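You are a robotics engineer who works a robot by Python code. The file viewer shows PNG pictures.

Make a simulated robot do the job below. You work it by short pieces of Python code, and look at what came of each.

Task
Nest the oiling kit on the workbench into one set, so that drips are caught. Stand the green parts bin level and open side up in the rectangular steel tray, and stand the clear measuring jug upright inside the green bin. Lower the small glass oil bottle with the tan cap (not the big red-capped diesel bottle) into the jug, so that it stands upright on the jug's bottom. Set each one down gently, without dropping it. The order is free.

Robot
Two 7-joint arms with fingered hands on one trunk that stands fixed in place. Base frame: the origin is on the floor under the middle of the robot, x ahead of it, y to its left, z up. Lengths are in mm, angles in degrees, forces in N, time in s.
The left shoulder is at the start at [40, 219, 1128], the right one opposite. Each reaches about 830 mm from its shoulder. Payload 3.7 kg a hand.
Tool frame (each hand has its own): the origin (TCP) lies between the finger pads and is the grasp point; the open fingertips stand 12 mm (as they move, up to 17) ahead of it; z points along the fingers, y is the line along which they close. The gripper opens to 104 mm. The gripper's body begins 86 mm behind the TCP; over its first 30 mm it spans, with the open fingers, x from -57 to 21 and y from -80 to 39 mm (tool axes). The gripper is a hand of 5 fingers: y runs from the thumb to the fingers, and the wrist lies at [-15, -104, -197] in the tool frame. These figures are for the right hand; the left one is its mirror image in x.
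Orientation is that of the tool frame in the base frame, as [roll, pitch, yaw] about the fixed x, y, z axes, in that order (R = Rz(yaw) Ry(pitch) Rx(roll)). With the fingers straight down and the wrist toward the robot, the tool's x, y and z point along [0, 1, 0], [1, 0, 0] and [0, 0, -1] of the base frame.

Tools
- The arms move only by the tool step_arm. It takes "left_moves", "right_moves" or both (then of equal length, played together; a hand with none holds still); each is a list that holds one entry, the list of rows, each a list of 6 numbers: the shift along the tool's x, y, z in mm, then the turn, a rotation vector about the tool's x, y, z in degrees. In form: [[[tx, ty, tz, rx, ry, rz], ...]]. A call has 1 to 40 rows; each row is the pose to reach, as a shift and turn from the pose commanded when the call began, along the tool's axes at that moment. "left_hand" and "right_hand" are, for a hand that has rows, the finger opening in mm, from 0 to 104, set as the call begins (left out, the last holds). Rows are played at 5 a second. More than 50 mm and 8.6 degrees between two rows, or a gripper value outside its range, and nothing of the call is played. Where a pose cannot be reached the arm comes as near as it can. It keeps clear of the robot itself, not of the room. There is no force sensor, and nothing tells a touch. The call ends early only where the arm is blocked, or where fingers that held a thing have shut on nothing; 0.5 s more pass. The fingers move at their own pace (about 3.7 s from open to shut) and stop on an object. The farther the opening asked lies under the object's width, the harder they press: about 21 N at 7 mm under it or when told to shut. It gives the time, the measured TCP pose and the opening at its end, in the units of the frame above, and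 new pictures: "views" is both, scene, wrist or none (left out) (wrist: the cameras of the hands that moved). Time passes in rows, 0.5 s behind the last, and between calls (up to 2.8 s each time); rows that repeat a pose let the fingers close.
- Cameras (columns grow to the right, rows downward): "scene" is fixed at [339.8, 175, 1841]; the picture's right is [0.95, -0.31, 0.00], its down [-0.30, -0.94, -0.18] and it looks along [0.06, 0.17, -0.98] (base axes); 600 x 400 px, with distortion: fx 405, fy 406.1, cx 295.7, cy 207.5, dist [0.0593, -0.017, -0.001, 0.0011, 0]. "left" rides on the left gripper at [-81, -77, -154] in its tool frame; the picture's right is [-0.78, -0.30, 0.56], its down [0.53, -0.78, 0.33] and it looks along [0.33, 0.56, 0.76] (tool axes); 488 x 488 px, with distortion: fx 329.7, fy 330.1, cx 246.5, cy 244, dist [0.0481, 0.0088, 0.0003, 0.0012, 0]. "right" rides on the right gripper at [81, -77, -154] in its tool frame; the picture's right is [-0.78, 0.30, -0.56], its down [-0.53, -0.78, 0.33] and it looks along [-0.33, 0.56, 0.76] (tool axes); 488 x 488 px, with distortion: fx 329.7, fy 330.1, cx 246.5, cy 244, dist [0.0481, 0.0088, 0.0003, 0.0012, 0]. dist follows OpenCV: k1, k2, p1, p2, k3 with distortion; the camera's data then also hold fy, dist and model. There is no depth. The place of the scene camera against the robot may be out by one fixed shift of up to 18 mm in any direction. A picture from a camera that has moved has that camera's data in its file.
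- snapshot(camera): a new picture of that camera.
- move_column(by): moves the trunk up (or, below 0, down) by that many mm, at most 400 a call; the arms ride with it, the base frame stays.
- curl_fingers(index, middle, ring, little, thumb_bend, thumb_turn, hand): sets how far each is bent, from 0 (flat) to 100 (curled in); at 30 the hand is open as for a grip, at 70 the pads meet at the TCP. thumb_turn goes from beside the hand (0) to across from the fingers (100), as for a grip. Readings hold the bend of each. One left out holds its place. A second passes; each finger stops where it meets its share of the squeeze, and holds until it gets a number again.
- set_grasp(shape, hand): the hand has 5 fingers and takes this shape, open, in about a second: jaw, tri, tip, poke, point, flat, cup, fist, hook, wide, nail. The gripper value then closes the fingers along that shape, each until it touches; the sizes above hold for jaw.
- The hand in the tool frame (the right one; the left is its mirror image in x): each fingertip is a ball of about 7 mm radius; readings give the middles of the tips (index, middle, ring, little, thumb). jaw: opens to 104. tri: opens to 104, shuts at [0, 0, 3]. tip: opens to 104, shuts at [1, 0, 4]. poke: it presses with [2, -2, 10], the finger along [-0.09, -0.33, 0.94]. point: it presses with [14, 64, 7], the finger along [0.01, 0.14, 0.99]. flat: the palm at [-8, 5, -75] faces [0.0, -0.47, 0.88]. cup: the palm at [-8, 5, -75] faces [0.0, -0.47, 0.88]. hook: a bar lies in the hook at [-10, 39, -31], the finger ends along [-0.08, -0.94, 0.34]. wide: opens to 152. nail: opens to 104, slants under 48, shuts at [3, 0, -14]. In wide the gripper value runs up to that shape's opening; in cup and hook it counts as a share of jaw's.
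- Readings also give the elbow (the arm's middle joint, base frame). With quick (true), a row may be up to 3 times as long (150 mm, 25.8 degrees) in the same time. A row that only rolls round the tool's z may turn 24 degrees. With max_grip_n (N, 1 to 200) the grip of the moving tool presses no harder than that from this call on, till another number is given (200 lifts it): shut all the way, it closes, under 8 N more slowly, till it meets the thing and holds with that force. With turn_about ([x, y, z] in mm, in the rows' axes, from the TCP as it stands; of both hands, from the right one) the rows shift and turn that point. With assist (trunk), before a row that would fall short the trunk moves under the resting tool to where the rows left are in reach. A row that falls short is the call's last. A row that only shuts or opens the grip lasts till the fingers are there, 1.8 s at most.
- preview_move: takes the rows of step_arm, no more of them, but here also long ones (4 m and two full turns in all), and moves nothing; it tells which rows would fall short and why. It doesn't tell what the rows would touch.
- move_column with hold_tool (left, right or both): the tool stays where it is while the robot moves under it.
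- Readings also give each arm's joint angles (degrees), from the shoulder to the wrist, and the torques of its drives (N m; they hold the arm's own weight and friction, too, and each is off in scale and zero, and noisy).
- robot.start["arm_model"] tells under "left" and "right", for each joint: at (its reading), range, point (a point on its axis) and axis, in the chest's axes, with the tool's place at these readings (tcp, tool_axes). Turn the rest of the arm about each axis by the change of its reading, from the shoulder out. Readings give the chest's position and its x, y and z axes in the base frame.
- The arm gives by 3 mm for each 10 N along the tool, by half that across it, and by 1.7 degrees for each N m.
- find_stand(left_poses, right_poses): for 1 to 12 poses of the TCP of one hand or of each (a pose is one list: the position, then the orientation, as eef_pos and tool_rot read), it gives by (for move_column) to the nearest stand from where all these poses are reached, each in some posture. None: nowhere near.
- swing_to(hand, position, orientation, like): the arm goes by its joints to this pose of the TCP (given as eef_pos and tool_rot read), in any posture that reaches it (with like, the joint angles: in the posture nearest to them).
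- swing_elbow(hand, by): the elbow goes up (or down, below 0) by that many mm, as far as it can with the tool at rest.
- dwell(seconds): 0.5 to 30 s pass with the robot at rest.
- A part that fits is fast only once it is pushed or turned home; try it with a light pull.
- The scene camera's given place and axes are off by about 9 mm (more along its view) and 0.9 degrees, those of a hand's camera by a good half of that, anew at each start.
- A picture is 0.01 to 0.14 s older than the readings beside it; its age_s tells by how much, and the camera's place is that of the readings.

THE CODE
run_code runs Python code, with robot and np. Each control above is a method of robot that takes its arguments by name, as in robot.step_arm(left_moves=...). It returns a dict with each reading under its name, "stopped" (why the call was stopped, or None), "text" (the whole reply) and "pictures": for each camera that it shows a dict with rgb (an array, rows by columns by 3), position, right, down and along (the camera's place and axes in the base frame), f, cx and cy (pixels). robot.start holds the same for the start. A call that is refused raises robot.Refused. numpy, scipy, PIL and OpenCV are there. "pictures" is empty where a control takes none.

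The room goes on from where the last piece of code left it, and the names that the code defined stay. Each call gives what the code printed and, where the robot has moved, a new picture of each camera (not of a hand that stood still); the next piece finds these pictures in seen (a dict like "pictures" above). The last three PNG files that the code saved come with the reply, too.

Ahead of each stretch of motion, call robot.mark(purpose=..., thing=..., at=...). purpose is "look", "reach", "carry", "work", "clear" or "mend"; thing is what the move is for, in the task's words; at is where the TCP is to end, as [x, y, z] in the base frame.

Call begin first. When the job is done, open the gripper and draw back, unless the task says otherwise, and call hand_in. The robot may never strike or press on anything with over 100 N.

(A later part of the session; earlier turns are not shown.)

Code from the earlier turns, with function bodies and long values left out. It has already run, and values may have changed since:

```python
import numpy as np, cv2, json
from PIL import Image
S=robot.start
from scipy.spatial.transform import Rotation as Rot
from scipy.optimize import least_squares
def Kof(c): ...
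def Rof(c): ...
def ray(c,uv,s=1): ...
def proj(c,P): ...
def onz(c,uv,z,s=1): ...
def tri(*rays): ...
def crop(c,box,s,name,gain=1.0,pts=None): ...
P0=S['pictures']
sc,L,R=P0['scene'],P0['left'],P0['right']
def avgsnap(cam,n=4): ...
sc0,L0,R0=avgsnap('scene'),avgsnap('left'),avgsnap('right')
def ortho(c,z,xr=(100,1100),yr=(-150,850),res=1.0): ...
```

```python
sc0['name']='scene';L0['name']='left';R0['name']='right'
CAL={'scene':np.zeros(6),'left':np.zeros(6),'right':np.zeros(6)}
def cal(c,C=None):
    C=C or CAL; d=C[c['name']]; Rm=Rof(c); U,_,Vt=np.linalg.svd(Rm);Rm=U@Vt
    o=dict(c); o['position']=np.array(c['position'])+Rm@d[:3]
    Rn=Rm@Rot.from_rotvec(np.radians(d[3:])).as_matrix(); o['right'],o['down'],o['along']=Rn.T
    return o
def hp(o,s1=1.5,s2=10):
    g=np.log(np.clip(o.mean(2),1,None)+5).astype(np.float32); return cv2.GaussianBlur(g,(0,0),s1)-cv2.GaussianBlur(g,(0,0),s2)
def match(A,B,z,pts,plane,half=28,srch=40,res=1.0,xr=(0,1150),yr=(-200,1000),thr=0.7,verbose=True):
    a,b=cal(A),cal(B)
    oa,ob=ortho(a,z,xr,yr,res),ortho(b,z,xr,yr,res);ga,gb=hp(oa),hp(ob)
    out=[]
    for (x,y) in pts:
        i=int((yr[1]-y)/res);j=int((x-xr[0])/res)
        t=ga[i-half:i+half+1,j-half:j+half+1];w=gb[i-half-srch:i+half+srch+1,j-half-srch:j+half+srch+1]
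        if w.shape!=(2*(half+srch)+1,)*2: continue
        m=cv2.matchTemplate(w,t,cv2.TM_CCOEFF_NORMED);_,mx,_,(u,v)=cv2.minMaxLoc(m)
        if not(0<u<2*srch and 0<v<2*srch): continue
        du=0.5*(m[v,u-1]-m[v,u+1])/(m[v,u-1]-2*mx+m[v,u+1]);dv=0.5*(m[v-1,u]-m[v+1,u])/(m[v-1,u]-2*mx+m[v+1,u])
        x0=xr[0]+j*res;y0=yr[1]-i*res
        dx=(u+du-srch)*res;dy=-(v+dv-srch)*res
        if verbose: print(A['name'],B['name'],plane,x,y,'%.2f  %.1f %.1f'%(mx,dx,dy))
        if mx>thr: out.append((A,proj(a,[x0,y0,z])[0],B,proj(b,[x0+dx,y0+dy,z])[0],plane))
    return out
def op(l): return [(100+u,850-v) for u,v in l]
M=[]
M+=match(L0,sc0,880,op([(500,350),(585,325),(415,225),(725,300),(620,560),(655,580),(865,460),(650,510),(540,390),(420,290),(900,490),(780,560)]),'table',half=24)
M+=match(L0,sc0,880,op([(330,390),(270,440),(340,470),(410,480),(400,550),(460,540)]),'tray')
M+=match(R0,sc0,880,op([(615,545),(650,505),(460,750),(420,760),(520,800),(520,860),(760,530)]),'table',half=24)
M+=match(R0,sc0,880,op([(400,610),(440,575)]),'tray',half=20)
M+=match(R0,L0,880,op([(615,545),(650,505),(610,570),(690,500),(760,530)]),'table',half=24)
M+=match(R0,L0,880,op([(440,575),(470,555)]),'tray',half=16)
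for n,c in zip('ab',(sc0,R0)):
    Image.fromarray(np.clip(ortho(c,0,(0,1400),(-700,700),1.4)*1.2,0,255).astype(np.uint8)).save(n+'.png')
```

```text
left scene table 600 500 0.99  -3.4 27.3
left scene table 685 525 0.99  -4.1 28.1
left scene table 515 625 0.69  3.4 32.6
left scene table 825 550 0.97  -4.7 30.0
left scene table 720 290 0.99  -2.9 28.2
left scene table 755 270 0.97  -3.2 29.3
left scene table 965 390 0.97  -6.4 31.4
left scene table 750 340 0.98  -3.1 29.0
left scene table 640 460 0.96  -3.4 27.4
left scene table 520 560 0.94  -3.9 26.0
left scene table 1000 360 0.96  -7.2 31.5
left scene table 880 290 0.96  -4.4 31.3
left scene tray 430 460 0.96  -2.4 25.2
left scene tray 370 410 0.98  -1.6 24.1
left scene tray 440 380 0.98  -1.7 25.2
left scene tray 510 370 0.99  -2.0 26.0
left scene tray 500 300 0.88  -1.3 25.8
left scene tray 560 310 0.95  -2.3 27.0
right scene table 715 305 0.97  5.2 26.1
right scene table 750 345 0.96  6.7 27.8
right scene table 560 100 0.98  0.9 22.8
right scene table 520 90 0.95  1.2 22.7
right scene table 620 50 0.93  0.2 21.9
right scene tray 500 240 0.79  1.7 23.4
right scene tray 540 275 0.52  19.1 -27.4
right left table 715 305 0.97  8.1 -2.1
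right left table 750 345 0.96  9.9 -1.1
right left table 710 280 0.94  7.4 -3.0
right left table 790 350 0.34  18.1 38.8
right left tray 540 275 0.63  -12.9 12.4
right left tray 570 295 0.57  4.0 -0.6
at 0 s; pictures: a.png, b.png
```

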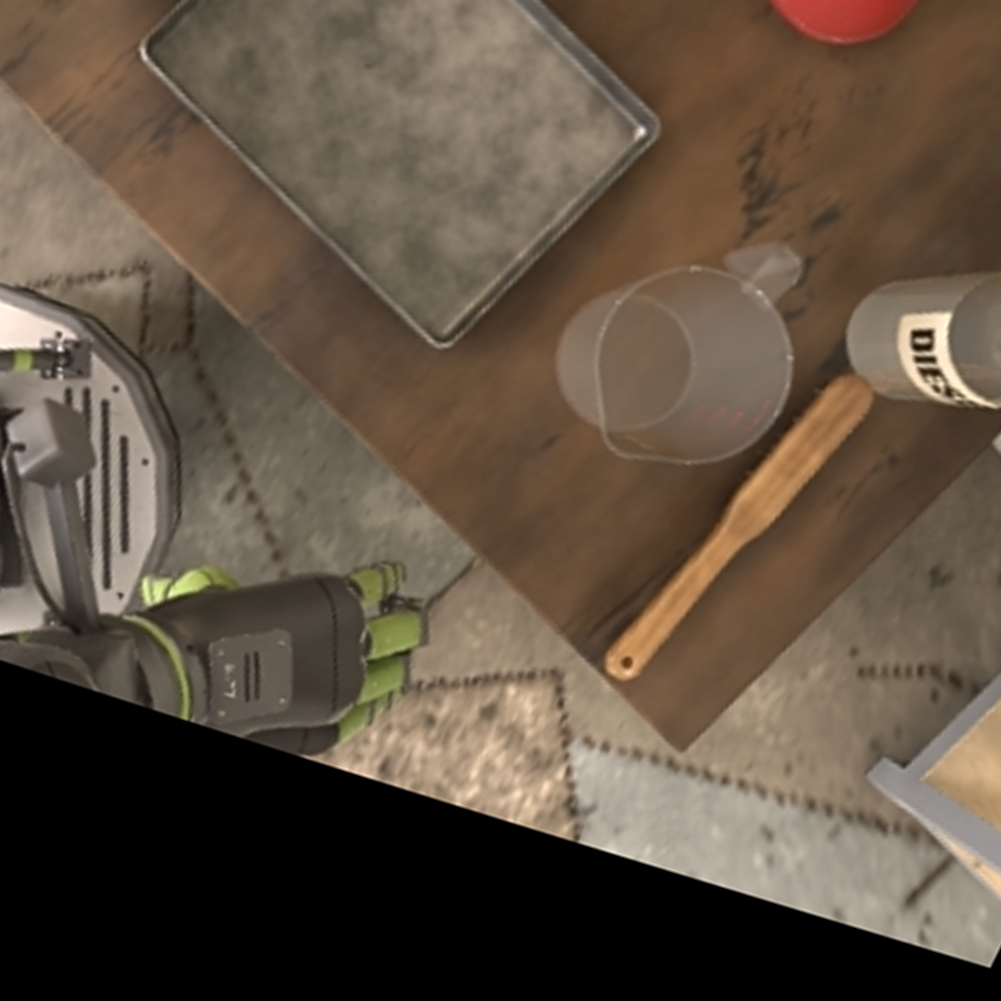

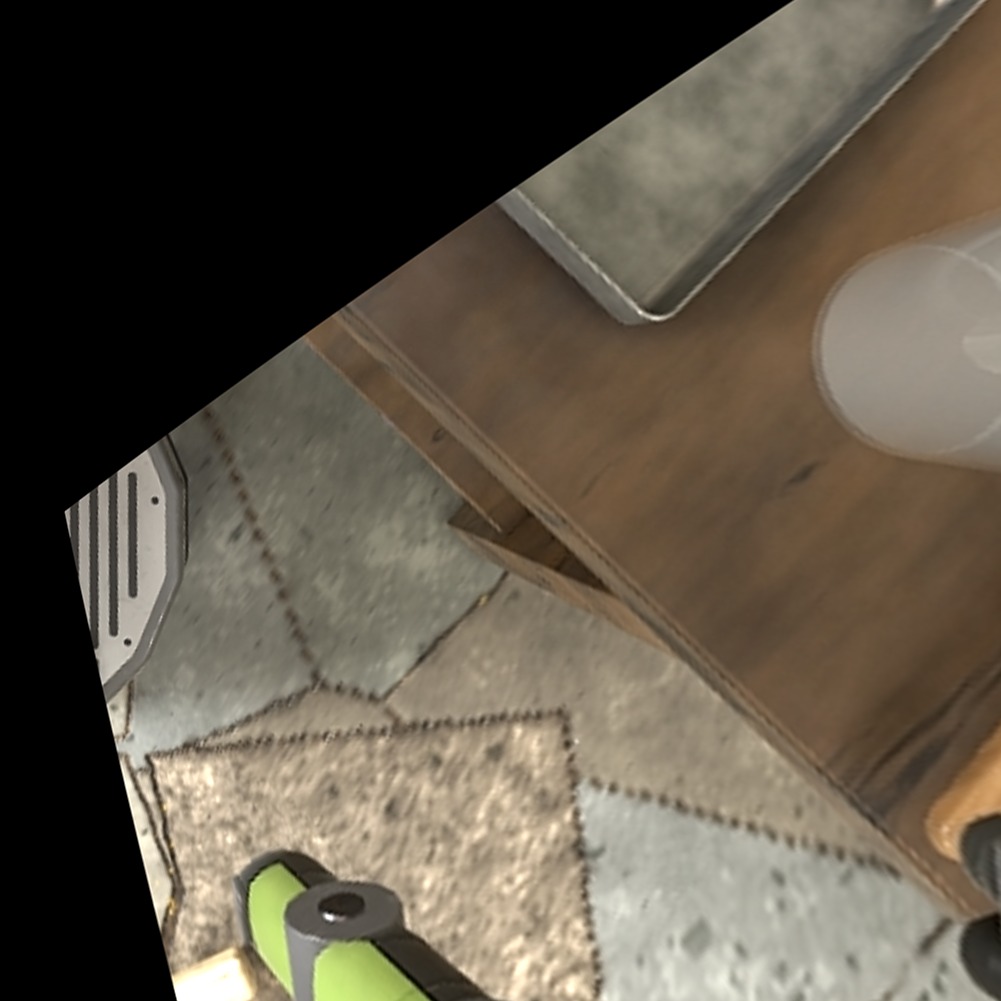

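```python
fl=[(1.4*u,700-1.4*v) for u,v in [(540,740),(600,800),(700,920),(820,860),(240,520),(330,540),(480,780),(400,560)]]
MF=match(R0,sc0,0,fl,'floor',half=26,srch=40,res=2.0,xr=(0,1500),yr=(-900,700))
M=[m for m in M]+MF
PL={'table':880.,'tray':882.,'floor':0.}
FREE=[]  # lists of (cam,uv)
KNOWN=[] # (cam,uv,P,sigma px)
def ba(verbose=True):
    def un(x): return {'scene':x[0:6],'left':x[6:12],'right':x[12:18]},{'table':x[18],'tray':x[19],'floor':0.}
    def f(x):
        C,pl=un(x); cache={}
        def g(c):
            if id(c) not in cache: cache[id(c)]=cal(c,C)
            return cache[id(c)]
        r=list(x[0:3]/11)+list(x[3:6]/0.6)+list(x[6:9]/3)+list(x[9:12]/0.33)+list(x[12:15]/3)+list(x[15:18]/0.33)+[(x[19]-x[18]-2)/1.5]
        for A,ua,B,ub,p in M:
            r+=list((proj(g(B),onz(g(A),ua,pl[p]))[0]-ub)/0.4)
        for obs in FREE:
            P,_=tri(*[ray(g(c),u) for c,u in obs])
            for c,u in obs: r+=list((proj(g(c),P)[0]-u)/0.7)
        for c,u,P,s in KNOWN: r+=list((proj(g(c),P)[0]-u)/s)
        return np.array(r)
    x0=np.r_[CAL['scene'],CAL['left'],CAL['right'],PL['table'],PL['tray']]
    s=least_squares(f,x0,loss='soft_l1',f_scale=2.0)
    C,pl=un(s.x);CAL.update(C);PL.update(pl)
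    sd=np.sqrt(np.diag(np.linalg.inv(s.jac.T@s.jac)))
    with np.printoptions(precision=2):
        print(CAL,PL);print('sd',sd);print('rms',np.sqrt(np.mean(s.fun[19:]**2)),'max',abs(s.fun[19:]).max())
def p3(u): return (np.array(u)+.5)/3-.5
FREE.append([(sc0,p3((1337,261))),(L0,p3((690,316)))])
ba()
def Tof(r,h): return np.array(r[h+'_eef_pos'],float),Rot.from_euler('xyz',r[h+'_tool_rot'],degrees=True).as_matrix()
def tips(r,h):
    p,Rm=Tof(r,h);return p+np.array(r[h+'_fingertips'])@Rm.T
crop(cal(sc0),(180,40,400,400),4,'a.png',1.3,pts=[tips(S,'left'),tips(S,'right'),cal(L0)['position'],cal(R0)['position']])
crop(cal(L0),(0,0,488,488),2,'b.png',1.,pts=[tips(S,'left')])
crop(cal(R0),(0,0,488,488),2,'c.png',1.,pts=[tips(S,'right')])
```

```text
right scene floor 756.0 -336.0 0.99  -9.7 56.4
right scene floor 840.0 -420.0 0.98  -10.7 58.3
right scene floor 979.9999999999999 -588.0 0.22  -13.5 66.3
right scene floor 1148.0 -504.0 0.97  -15.8 61.5
right scene floor 336.0 -28.0 0.99  -8.1 54.0
right scene floor 461.99999999999994 -56.0 0.99  -7.6 53.8
right scene floor 672.0 -392.0 0.97  -8.8 57.8
right scene floor 560.0 -84.0 0.50  -8.4 53.8
{'scene': array([-7.69,  0.84,  6.59, -1.12,  0.86,  0.27]), 'left': array([ 0.72,  0.68,  4.25, -0.29, -0.04, -0.3 ]), 'right': array([ 3.12, -0.08, -3.22, -0.01, -0.46,  0.57])} {'table': np.float64(883.4180285619615), 'tray': np.float64(885.3810601871804), 'floor': 0.0}
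sd [4.39 3.93 5.9  0.26 0.29 0.25 2.49 2.44 2.84 0.2  0.19 0.23 2.71 2.39
 2.66 0.22 0.29 0.26 5.1  5.22]
rms 0.3253254993971836 max 1.15584675641756
at 0 s; pictures: a.png, b.png, c.png
```

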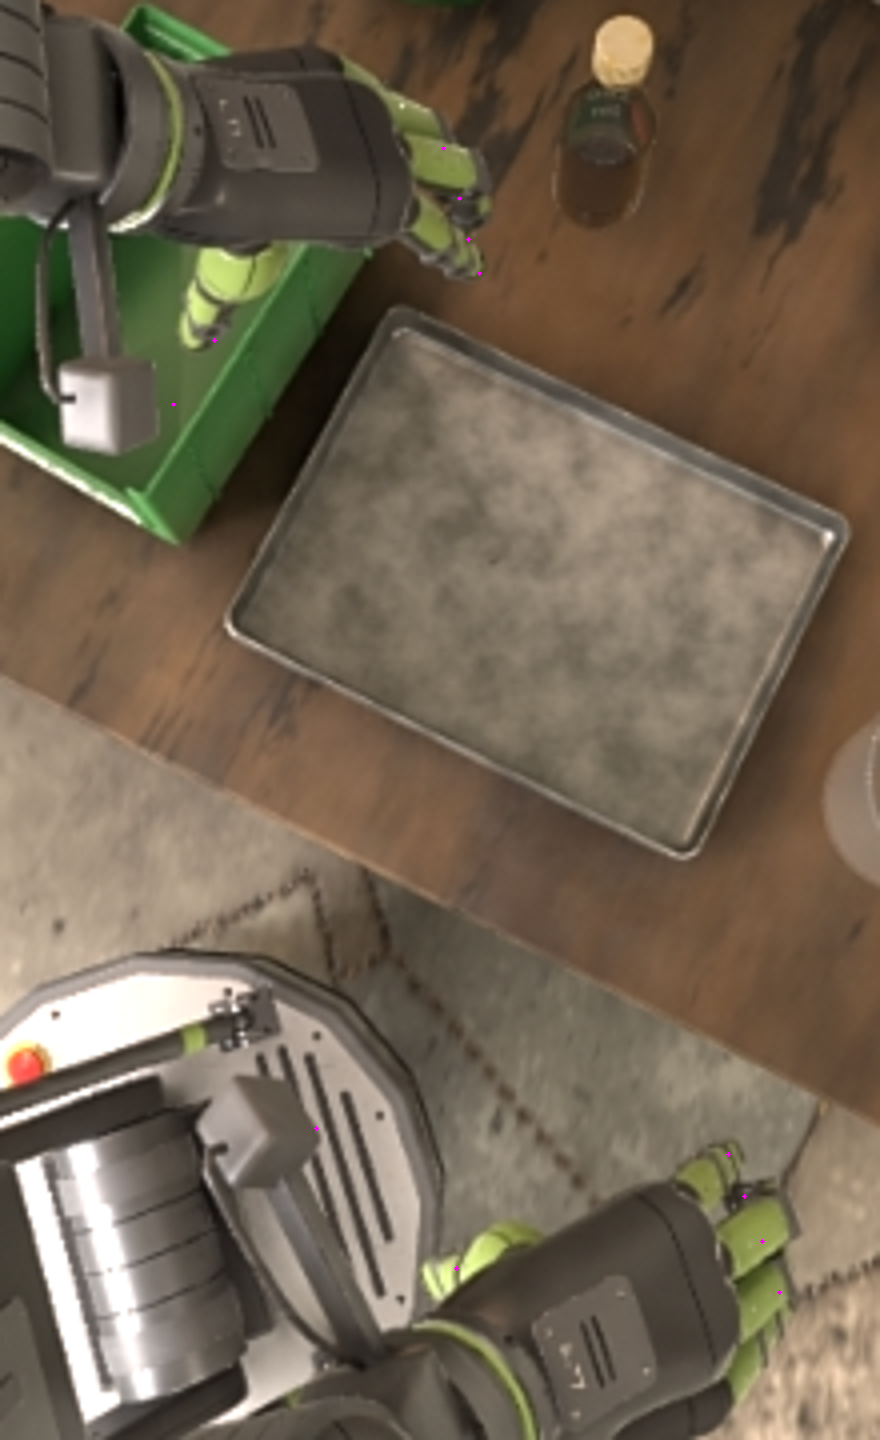

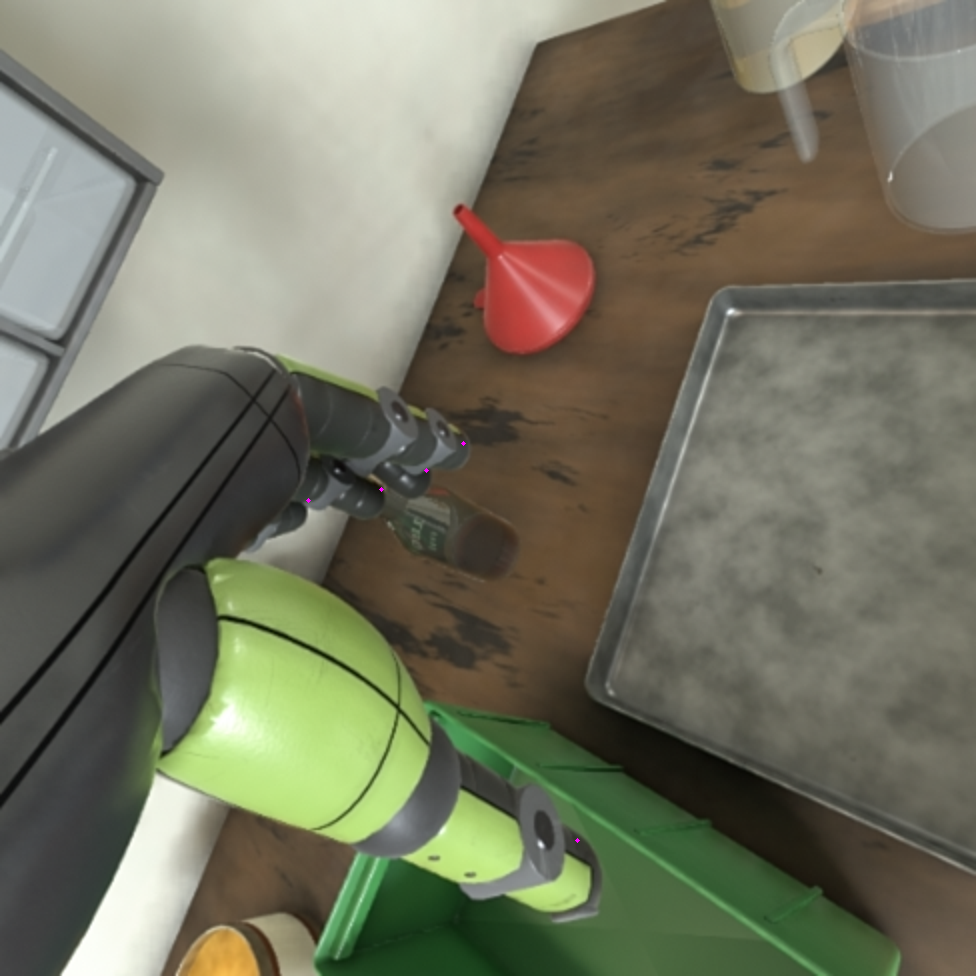

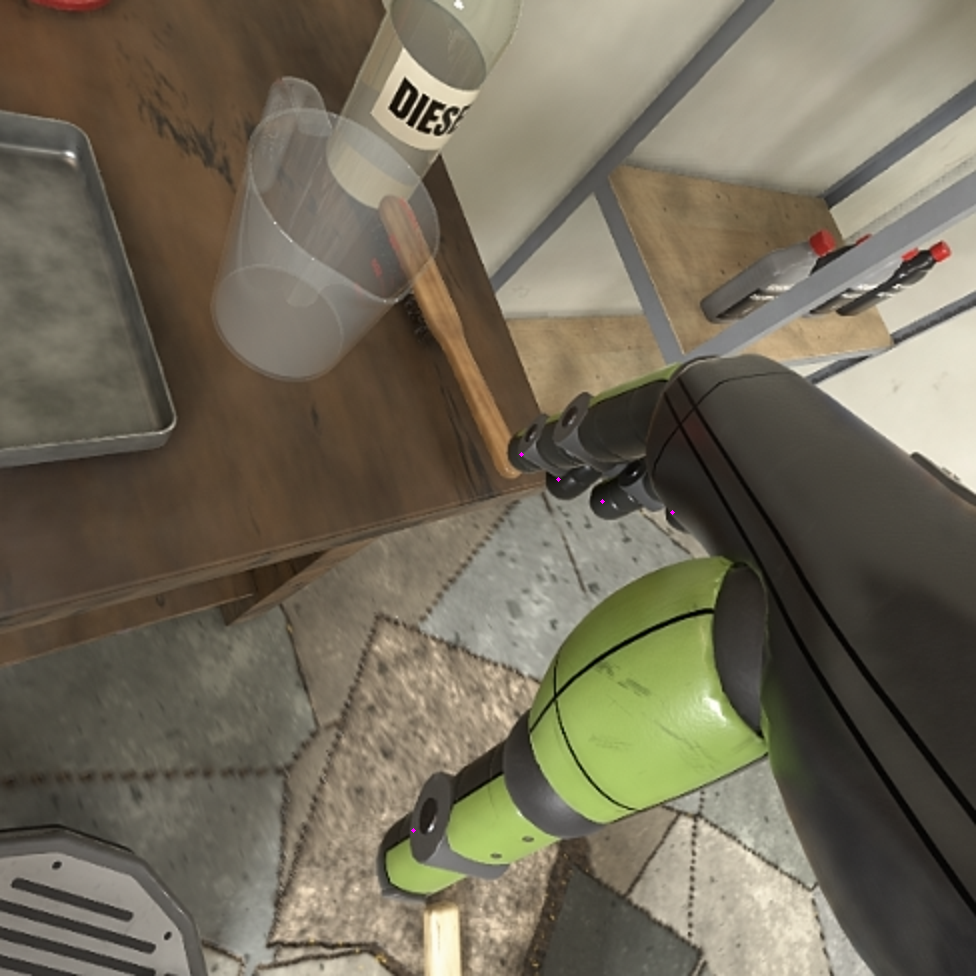

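```python
def p2(u): return (np.array(u)+.5)/2-.5
tl,tr=tips(S,'left'),tips(S,'right')
KNOWN[:]=[(L0,p2((367,502)),tl[2],3),(L0,p2((413,481)),tl[1],3),(L0,p2((453,452)),tl[0],3),(R0,p2((607,502)),tr[2],3),(R0,p2((563,482)),tr[1],3),(R0,p2((524,454)),tr[0],3)]
ba()
s_,l_,r_=cal(sc0),cal(L0),cal(R0);zt=PL['table']
def pc(u,box,s): return (np.array(u)+.5)/s-.5+np.array(box[:2])
print('tray far right corner',tri(ray(s_,(1175,513),3),ray(l_,(1078,434),3),ray(r_,(122,190),3)))
print('tray far left',tri(ray(s_,(835,351),3),ray(l_,(882,1040),3)))
print('tray near right',tri(ray(s_,(1057,763),3),ray(r_,(262,642),3)))
bx=(140,20)
print('bin far-left top',tri(ray(s_,pc((605,170),bx,8)),ray(l_,(473,1442),3)))
for n,u in dict(nl_top=(135,872),nr_top=(575,1138),nr_top2=(612,1150),fl=(605,170),r_top=(900,650)).items():
    print(n,[onz(s_,pc(u,bx,8),z) for z in (960,980,1000)])
for n,u in dict(nr_bot=(682,1247),rib1=(755,1155),rib2=(860,992),rib3=(962,828),rib4=(1060,668)).items():
    print(n,onz(s_,pc(u,bx,8),zt))
for u in [(1348,1430),(1230,1335),(1063,1235),(932,1152),(823,1085)]: print(onz(l_,u,zt,3))
crop(l_,(140,330,488,488),5,'a.png',1.3)
crop(s_,(140,20,320,190),8,'b.png',1.4)
crop(r_,(90,20,240,200),8,'c.png',1.4)
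```

```text
{'scene': array([-7.78,  1.78, 13.8 , -1.15,  1.01,  0.41]), 'left': array([ 3.73, -1.76,  6.69, -0.19, -0.04, -0.2 ]), 'right': array([ 2.09, -0.75, -0.2 , -0.08, -0.36,  0.7 ])} {'table': np.float64(884.9339251822742), 'tray': np.float64(887.0680313743952), 'floor': 0.0}
sd [4.14 3.6  4.12 0.23 0.25 0.21 1.32 1.12 2.69 0.18 0.18 0.19 1.46 1.28
 2.12 0.21 0.26 0.19 4.91 5.03]
rms 0.33837060215524994 max 1.2425597184571302
tray far right corner (array([631. , 324.4, 915.8]), [0.9, 0.1, 1.0])
tray far left (array([422.8, 533.7, 909.6]), [0.0, 0.0])
tray near right (array([480.1, 173.6, 913. ]), [0.2, 0.2])
bin far-left top (array([ 337.3,  699. , 1008.1]), [0.1, 0.1])
nl_top [array([154.1, 570.3, 960. ]), array([158.3, 561.3, 980. ]), array([ 162.4,  552.2, 1000. ])]
nr_top [array([246.8, 460.9, 960. ]), array([248.8, 454.4, 980. ]), array([ 250.8,  447.9, 1000. ])]
nr_top2 [array([255.4, 454.6, 960. ]), array([257.2, 448.2, 980. ]), array([ 259. ,  441.8, 1000. ])]
fl [array([337.5, 729.7, 960. ]), array([337.3, 716.9, 980. ]), array([ 337.2,  704.2, 1000. ])]
r_top [array([374. , 567.5, 960. ]), array([373. , 558.5, 980. ]), array([ 372.1,  549.5, 1000. ])]
nr_bot [259.8 443.8 884.9]
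rib1 [288.6 463.8 884.9]
rib2 [333.5 502.1 884.9]
rib3 [378.3 541.5 884.9]
rib4 [422.2 580.6 884.9]
[257.6 443.3 884.9]
[288.7 462.8 884.9]
[333.2 502.9 884.9]
[378.7 541.2 884.9]
[424.1 580.2 884.9]
at 0 s; pictures: a.png, b.png, c.png
```

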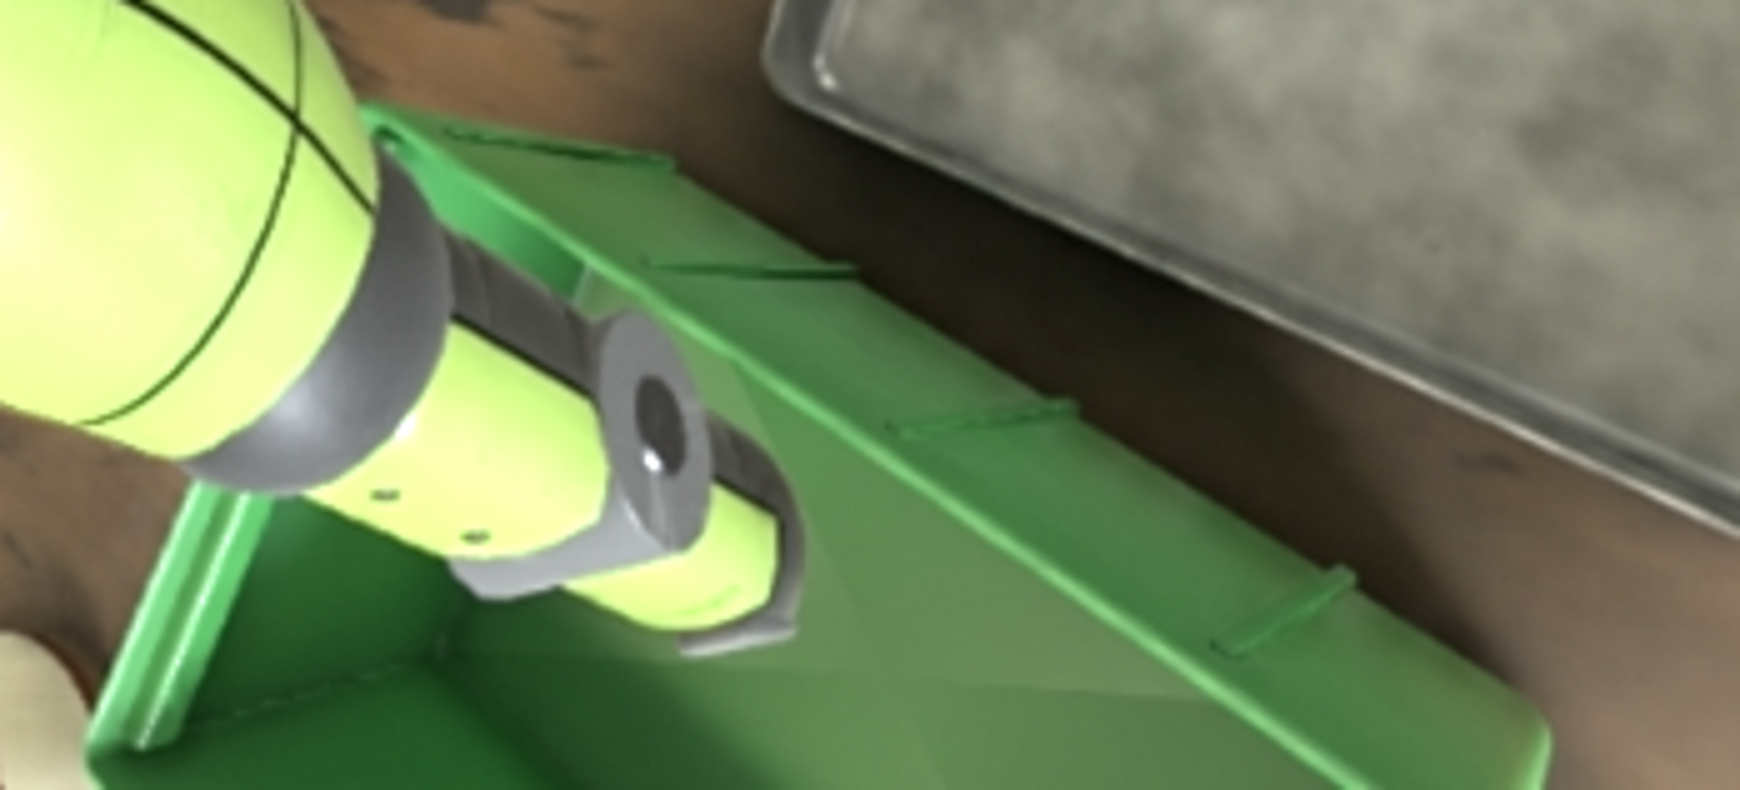

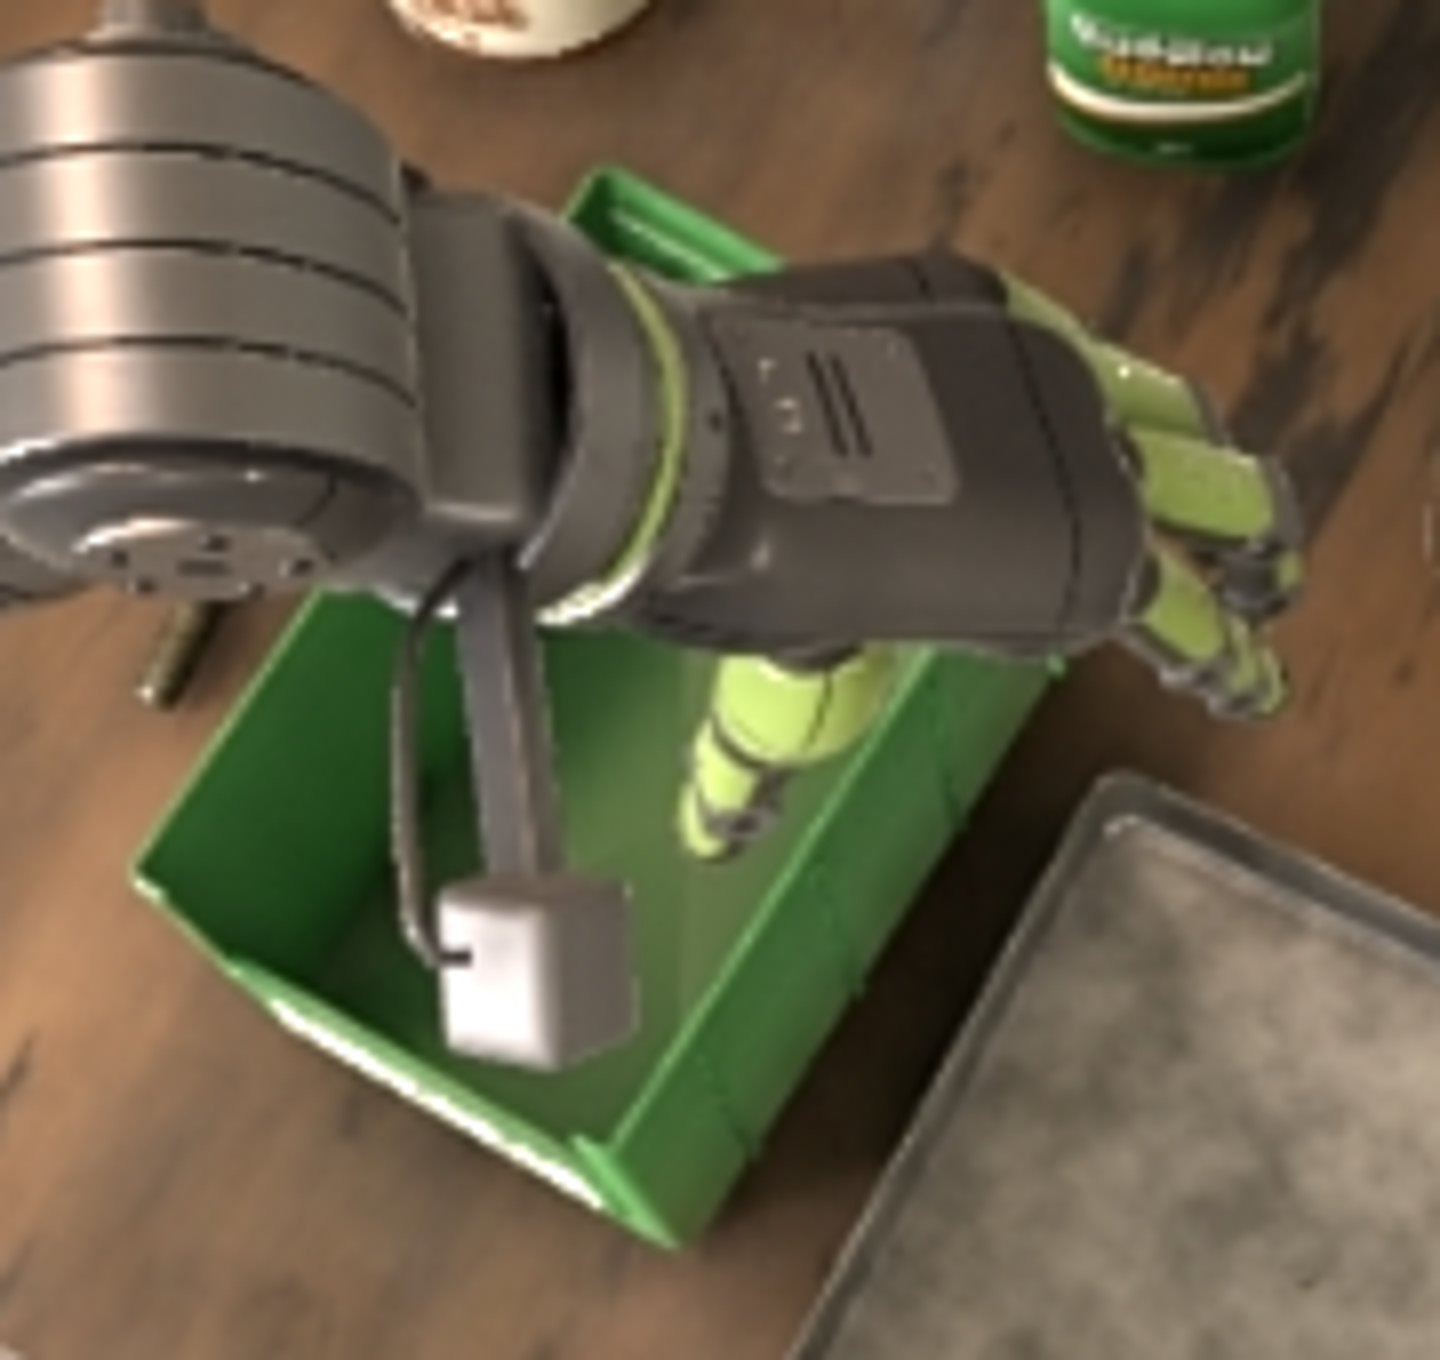

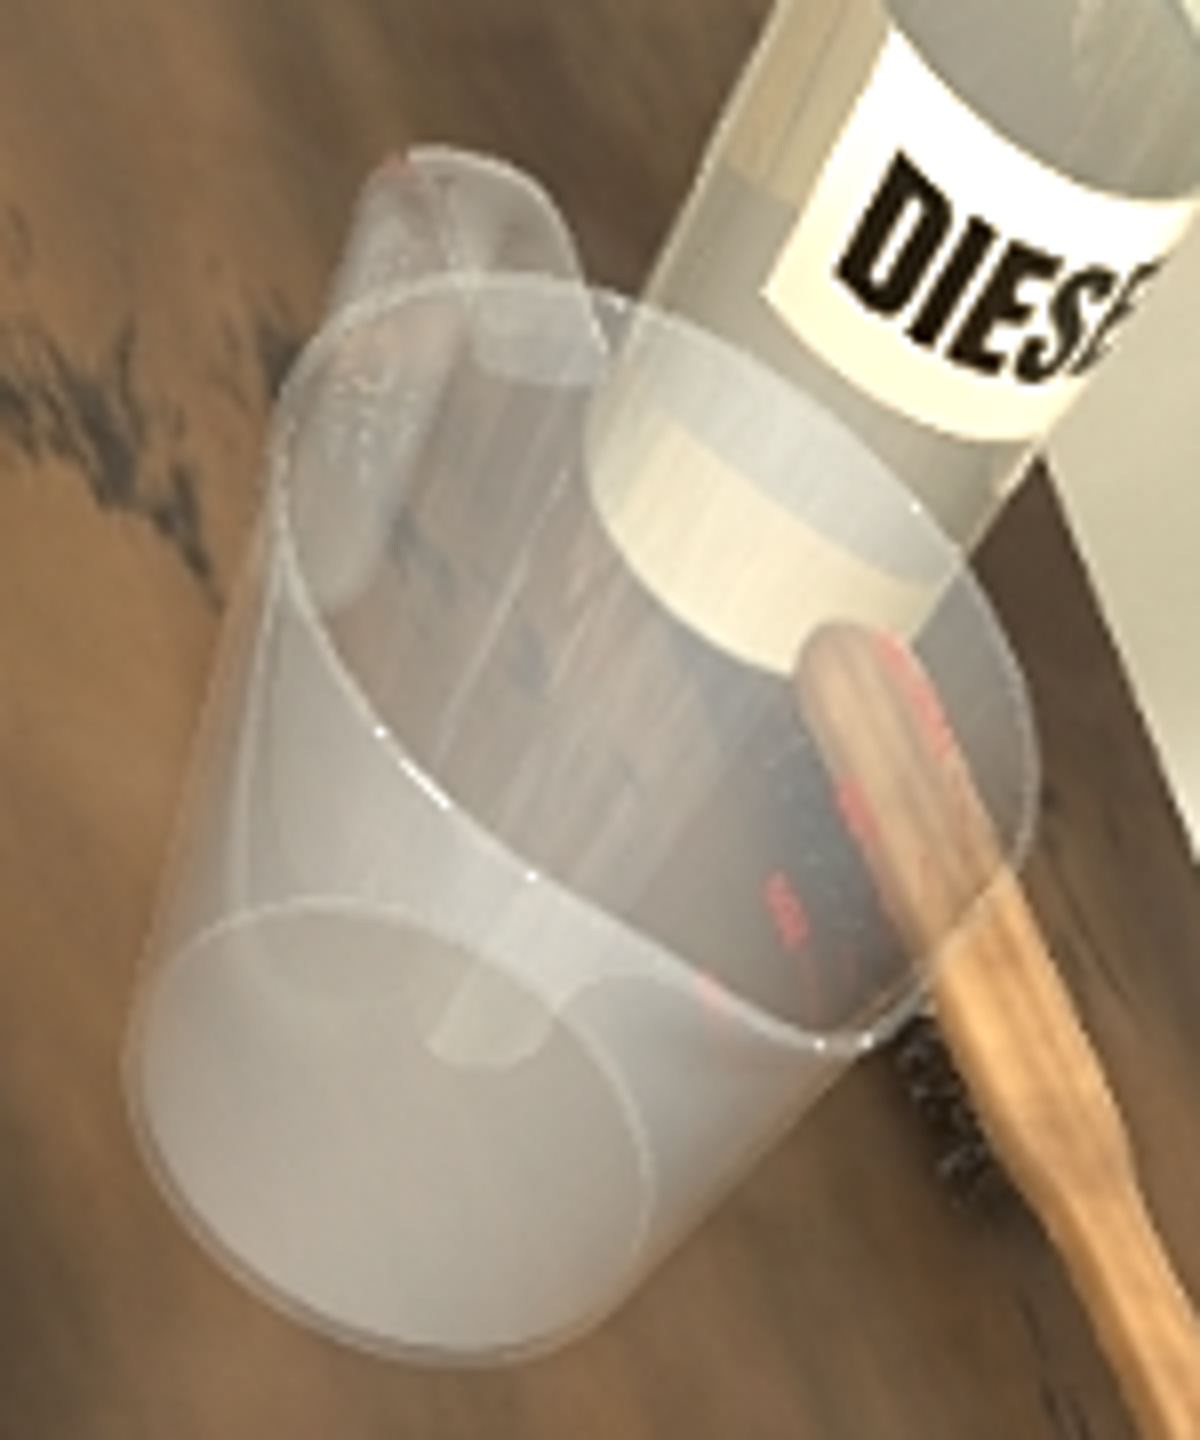

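```python
def fitcirc(obs,z0,fixz=False):
    def f(x):
        return [np.linalg.norm(onz(c,u,z0 if fixz else x[3])[:2]-x[:2])-x[2] for c,u in obs]+[(x[3]-z0)*1e-3]
    P=np.array([onz(c,u,z0) for c,u in obs]);s=least_squares(f,[*P.mean(0)[:2],50,z0]);return s.x,np.abs(s.fun).max()
bs=(370,170);br=(90,20)
rim=[(s_,pc(u,bs,10)) for u in [(285,545),(272,640),(350,452),(470,376),(580,362),(685,385),(790,460),(850,545),(880,660),(860,785),(790,885)]]+[(r_,pc(u,br,8)) for u in [(278,450),(310,350),(400,290),(520,278),(630,303),(780,385),(917,508),(1000,630),(1035,770),(300,600),(380,732)]]
print('jug rim',fitcirc(rim,1040))
bot=[(s_,pc(u,bs,10)) for u in [(158,710),(190,830),(270,905),(185,600)]]+[(r_,pc(u,br,8)) for u in [(122,1070),(170,1210),(300,1325),(460,1368),(570,1340)]]
print('jug bottom outer',fitcirc(bot,zt,True))
bot=[(s_,pc(u,bs,10)) for u in [(370,503),(480,540),(560,625),(585,720),(560,820),(490,890)]]+[(r_,pc(u,br,8)) for u in [(200,935),(330,900),(470,940),(590,1040),(652,1190),(140,1070),(300,1305),(460,1352)]]
print('jug bottom inner',fitcirc(bot,zt))
print('spout',tri(ray(s_,pc((440,990),bs,10)),ray(r_,pc((835,1047),br,8))))
print('handle tip',tri(ray(s_,pc((555,320),bs,10)),ray(r_,pc((320,605),br,8)),ray(l_,(1212,240),3)))
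print('handle top',tri(ray(s_,pc((745,245),bs,10)),ray(r_,pc((460,152),br,8))))
# bin
bl=(140,330)
topS=[pc(u,bx,8) for u in [(618,1140),(700,995),(800,822),(898,655)]]
topL=[pc(u,bl,5) for u in [(420,152),(600,265),(800,408),(1000,540),(1200,675),(1350,782)]]
for z in (995,1000,1005,1010,1015):
    A=np.array([onz(s_,u,z) for u in topS]);B=np.array([onz(l_,u,z) for u in topL])
    n=np.array([np.sin(np.radians(41)),-np.cos(np.radians(41)),0]);t=np.array([-n[1],n[0],0])
    print(z,A@n,B@n,A@t,B@t)
print('far right top',onz(l_,pc((368,108),bl,5),1008),'near-left',onz(s_,pc((135,872),bx,8),1008),'near right',onz(s_,pc((612,1150),bx,8),1008),onz(s_,pc((575,1138),bx,8),1008))
for z in (940,950,960,970): print(z,onz(s_,pc((228,962),bx,8),z),onz(s_,pc((620,1195),bx,8),z))
# tray
for u in [(835,351),(1175,513),(1057,763),(710,590)]: print('tray',onz(s_,u,913,3))
# bottle
bc=(300,30)
print('bottle base L',fitcirc([(l_,p3(u)) for u in [(720,868),(755,862),(776,835),(776,800),(760,780)]],zt,True))
print('bottle base S',fitcirc([(s_,pc(u,bc,14)) for u in [(258,800),(285,885),(390,940),(490,920),(560,830)]],zt,True))
for z in (1020,1040,1060,1080): print(z,onz(s_,pc((505,290),bc,14),z),np.linalg.norm(onz(s_,pc((405,290),bc,14),z)-onz(s_,pc((605,290),bc,14),z)))
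crop(l_,(170,220,280,310),12,'a.png',1.8);crop(s_,(300,30,370,110),14,'c.png',1.2)
```

```text
jug rim (array([ 613.3,  162.1,   59.3, 1030.4]), np.float64(0.8529363983645837))
jug bottom outer (array([614.7, 161.9,  49.6, 884.9]), np.float64(0.6789229359235023))
jug bottom inner (array([615.1, 162.3,  48.2, 888.4]), np.float64(0.7720669949240246))
spout (array([ 565.7,  111.5, 1027.3]), [1.3, 1.3])
handle tip (array([680.4, 229.8, 915.3]), [4.2, 5.7, 1.6])
handle top (array([ 681.5,  229.6, 1016.6]), [0.1, 0.1])
995 [-165.1 -167.5 -169.9 -171.9] [-166.5 -164.8 -165.7 -164.7 -164.1 -164.3] [489.1 533.7 588.  641.5] [702.9 648.6 597.9 557.1 523.  501. ]
1000 [-163.6 -166.  -168.4 -170.4] [-165.1 -163.4 -164.3 -163.4 -162.8 -162.9] [488.4 532.7 586.7 639.8] [699.3 645.9 596.  555.7 522.2 500.5]
1005 [-162.1 -164.5 -166.9 -168.8] [-163.7 -162.1 -163.  -162.  -161.4 -161.5] [487.7 531.7 585.4 638.2] [695.8 643.1 594.  554.4 521.4 500. ]
1010 [-160.6 -163.  -165.4 -167.3] [-162.3 -160.7 -161.6 -160.6 -160.  -160.2] [486.9 530.7 584.  636.5] [692.2 640.4 592.  553.1 520.6 499.6]
1015 [-159.1 -161.5 -163.8 -165.7] [-160.9 -159.3 -160.2 -159.2 -158.7 -158.8] [486.2 529.7 582.7 634.9] [688.6 637.6 590.  551.7 519.8 499.1]
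far right top [ 431.5  588.8 1008. ] near-left [ 164.   548.6 1008. ] near right [ 259.7  439.3 1008. ] [ 251.6  445.3 1008. ]
940 [167.4 546.2 940. ] [252.  447.9 940. ]
950 [169.3 542.  950. ] [252.9 444.8 950. ]
960 [171.1 537.9 960. ] [253.8 441.8 960. ]
970 [173.  533.7 970. ] [254.8 438.7 970. ]
tray [422.5 532.4 913. ]
tray [631.3 325.6 913. ]
tray [480.  173.8 913. ]
tray [272.6 380.9 913. ]
bottle base L (array([570.1, 576.6,  26.6, 884.9]), np.float64(0.35765471582156394))
bottle base S (array([568.2, 578. ,  27. , 884.9]), np.float64(0.5343680519407314))
1020 [ 574.6  592.5 1020. ] 30.510904492411342
1040 [ 568.6  582.3 1040. ] 29.75484716519529
1060 [ 562.6  572.  1060. ] 28.998789837979277
1080 [ 556.7  561.7 1080. ] 28.24273251076323
at 0 s; pictures: a.png, c.png
```

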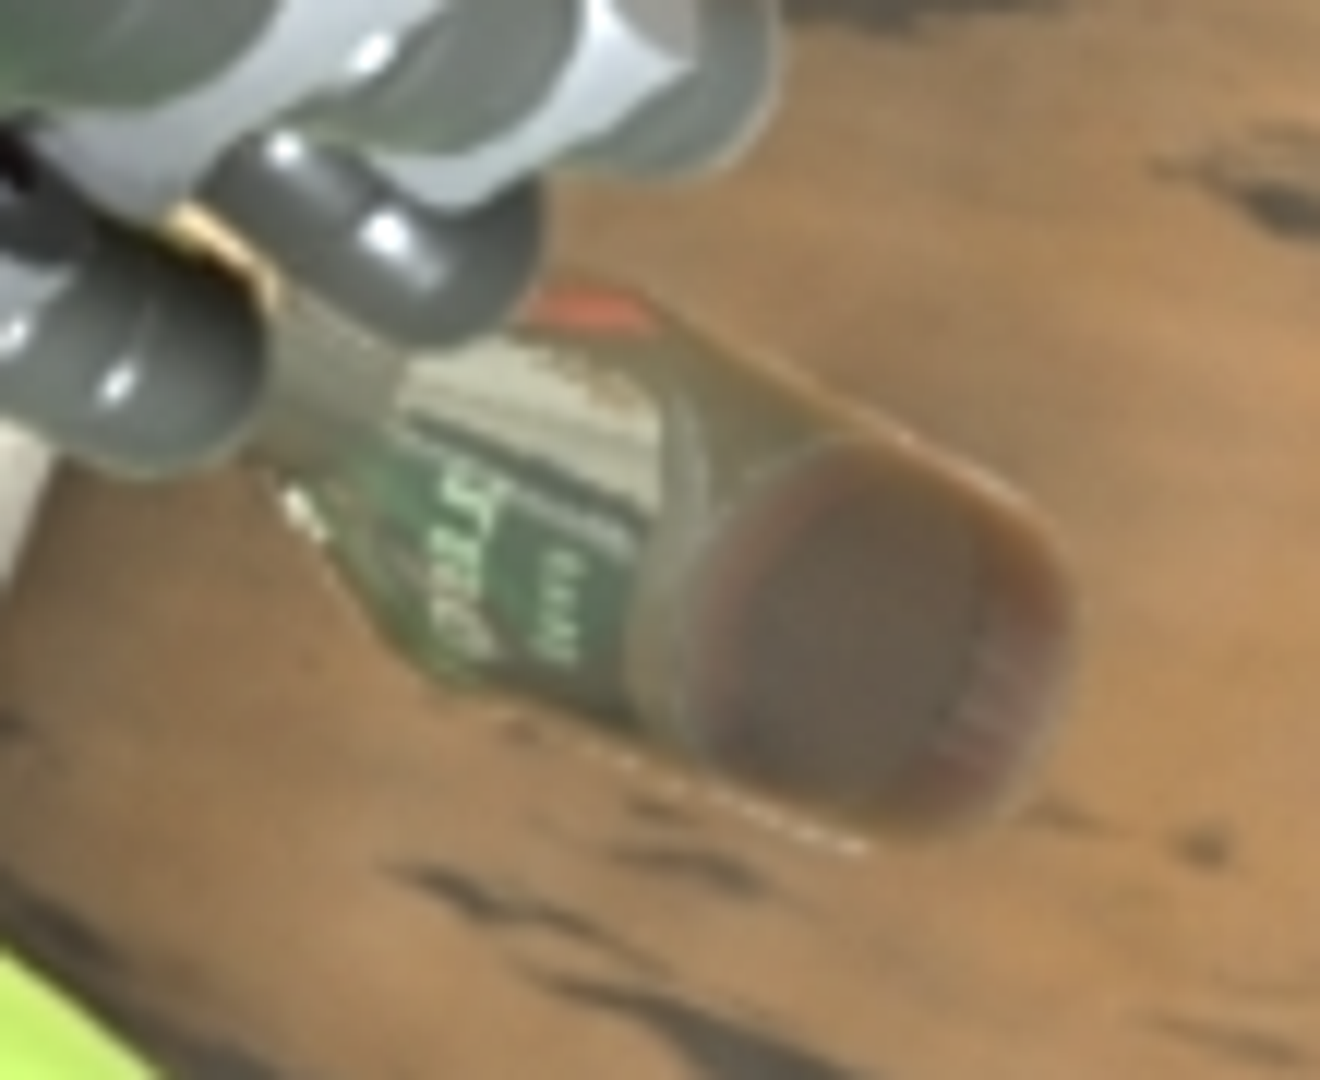

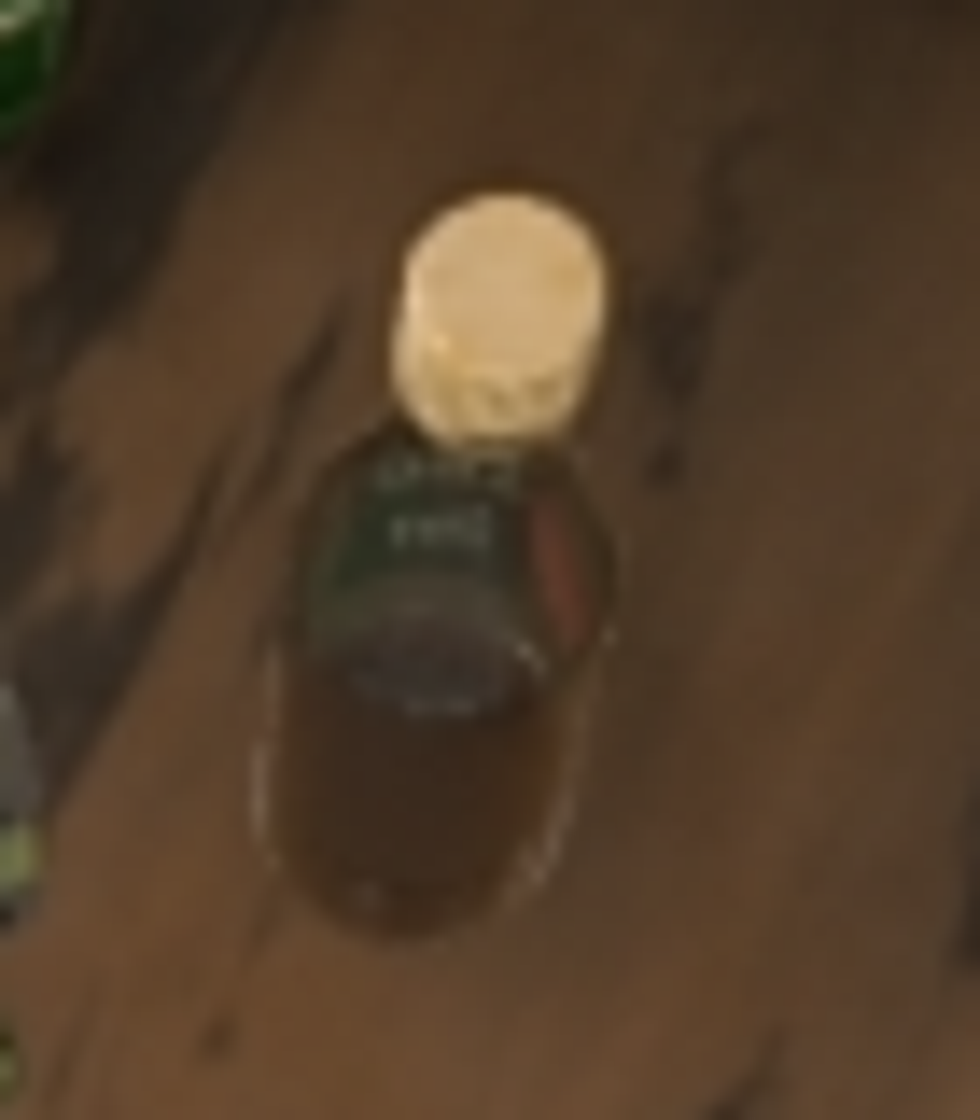

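```python
from scipy.spatial.transform import Slerp
def Rdown(phi,tilt=0):
    # fingers down, tool y (thumb->fingers) at azimuth phi; tilt about tool x
    return (Rot.from_euler('xyz',[180,0,90+phi],degrees=True)*Rot.from_euler('x',tilt,degrees=True)).as_matrix()
def dirv(a): return np.array([np.cos(np.radians(a)),np.sin(np.radians(a)),0])
CMD={h:Tof(S,h) for h in ('left','right')}
def rows_of(h,poses):
    p0,R0_=CMD[h]
    return [[*map(float,R0_.T@(p-p0)),*map(float,Rot.from_matrix(R0_.T@Rm).as_rotvec(degrees=True))] for p,Rm in poses]
def prev(h,poses):
    r=robot.preview_move(**{h+'_moves':[rows_of(h,[(np.array(p,float),Rm) for p,Rm in poses])]});print(r['text']);return r
A=lambda *a:np.array(a,float)
print('left wall');r=prev('left',[(A(254,627,1070),Rdown(-49)),(A(254,627,975),Rdown(-49)),(A(254,627,1045),Rdown(-49)),(A(320,460,1045),Rdown(0)),(A(400,302,1045),Rdown(45)),(A(400,302,977),Rdown(45))])
print(r.keys())
print('right wall');r=prev('left',[(A(360,480,1120),Rdown(65)),(A(349,517,1070),Rdown(131)),(A(349,517,975),Rdown(131)),(A(349,517,1045),Rdown(131)),(A(400,302,1045),Rdown(45)),(A(400,302,977),Rdown(45))])
print('jug right');r=prev('right',[(A(554,162,1080),Rdown(0)),(A(554,162,1010),Rdown(0)),(A(554,162,1170),Rdown(0))])
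print(robot.find_stand(right_poses=[[554,162,1010,180,0,90],[554,162,1170,180,0,90],[451,283,1170,180,0,170],[451,283,1015,180,0,170]])['text'])
```

```text
left wall
every row is in reach
left fingertips at the last pose, as now bent (base frame): [[444.0, 338.0, 975.0], [433.0, 350.0, 974.0], [421.0, 363.0, 978.0], [409.0, 372.0, 997.0], [357.0, 259.0, 976.0]]
dict_keys(['stopped', 'text', 'every row is in reach', 'left fingertips at the last pose, as now bent (base frame)', 'pictures'])
right wall
every row is in reach
left fingertips at the last pose, as now bent (base frame): [[444.0, 338.0, 975.0], [433.0, 350.0, 974.0], [421.0, 363.0, 978.0], [409.0, 372.0, 997.0], [357.0, 259.0, 976.0]]
jug right
right hand would fall short: row 3 (row 3: the arm would meet the robot's body; short by 5.0 mm and 0.0 degrees; the last pose is in reach with the trunk moved by 100.0 mm; with assist the robot looks for a place from which the rows are in reach)
right fingertips at the last pose, as now bent (base frame): [[612.0, 167.0, 1168.0], [613.0, 150.0, 1167.0], [613.0, 133.0, 1171.0], [611.0, 118.0, 1190.0], [495.0, 161.0, 1169.0]]
by: None
at 0 s; pictures: scene
```

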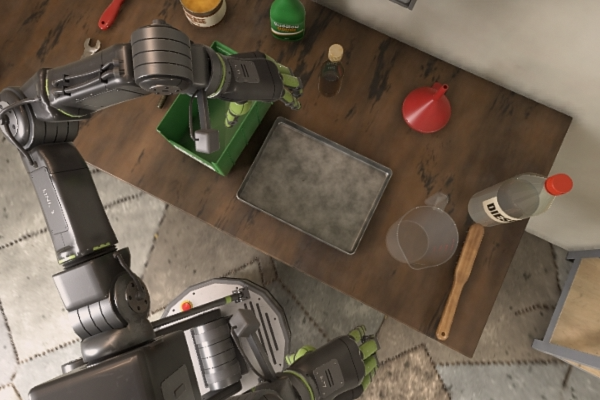

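```python
def fs(h,p,phi): return robot.find_stand(**{h+'_poses':[[*map(float,p),180,0,90+phi]]})['text']
for p,phi in [((554,162,1010),0),((554,162,1170),0),((451,283,1170),80),((451,283,1015),80),((440,283,1170),65),((440,283,1015),65),((570,204,1010),-45),((570,204,1170),-45),((420,300,1170),45),((420,300,1015),45),((572,120,1010),45),((572,120,1170),45),((400,400,1170),-45),((400,400,1015),-45)]:
    print('R',p,phi,fs('right',p,phi))
for a,b in [(0,-90),(0,90),(-45,45),(45,-45),(-90,0),(90,0)]:
    J=A(614,162,0)-59*dirv(a);K=A(451,353,0)-59*dirv(b)
    print('L',a,b)
    r=robot.preview_move(left_moves=[rows_of('left',[(A(400,302,1080),Rdown(45)),(J+[0,0,1080],Rdown(a)),(J+[0,0,1010],Rdown(a)),(J+[0,0,1165],Rdown(a)),(K+[0,0,1165],Rdown(b)),(K+[0,0,1015],Rdown(b))])]);print(r['text'].split('\n')[0])
```

```text
R (554, 162, 1010) 0 by: 100.0
R (554, 162, 1170) 0 by: 100.0
R (451, 283, 1170) 80 by: None
R (451, 283, 1015) 80 by: 100.0
R (440, 283, 1170) 65 by: 100.0
R (440, 283, 1015) 65 by: 100.0
R (570, 204, 1010) -45 by: None
R (570, 204, 1170) -45 by: None
R (420, 300, 1170) 45 by: None
R (420, 300, 1015) 45 by: 100.0
R (572, 120, 1010) 45 by: 100.0
R (572, 120, 1170) 45 by: 100.0
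R (400, 400, 1170) -45 by: None
R (400, 400, 1015) -45 by: None
L 0 -90
every row is in reach
L 0 90
every row is in reach
L -45 45
every row is in reach
L 45 -45
left hand would fall short: row 2, 3, 4, 5 (row 2: joint 1, 2 at its end (1 is at the shoulder); short by 86.0 mm and 0.0 degrees; another posture of the arm reaches the last pose; with assist the robot looks for a place from which the rows are in reach)
L -90 0
left hand would fall short: row 2, 3, 4, 5 (row 2: joint 1, 2 at its end (1 is at the shoulder); short by 24.0 mm and 13.0 degrees; another posture of the arm reaches the last pose; with assist the robot looks for a place from which the rows are in reach)
L 90 0
left hand would fall short: row 2, 3, 4, 5 (row 2: joint 2, 6 at its end (1 is at the shoulder); short by 162.0 mm and 25.0 degrees; another posture of the arm reaches the last pose; with assist the robot looks for a place from which the rows are in reach)
at 0 s; pictures: scene
```

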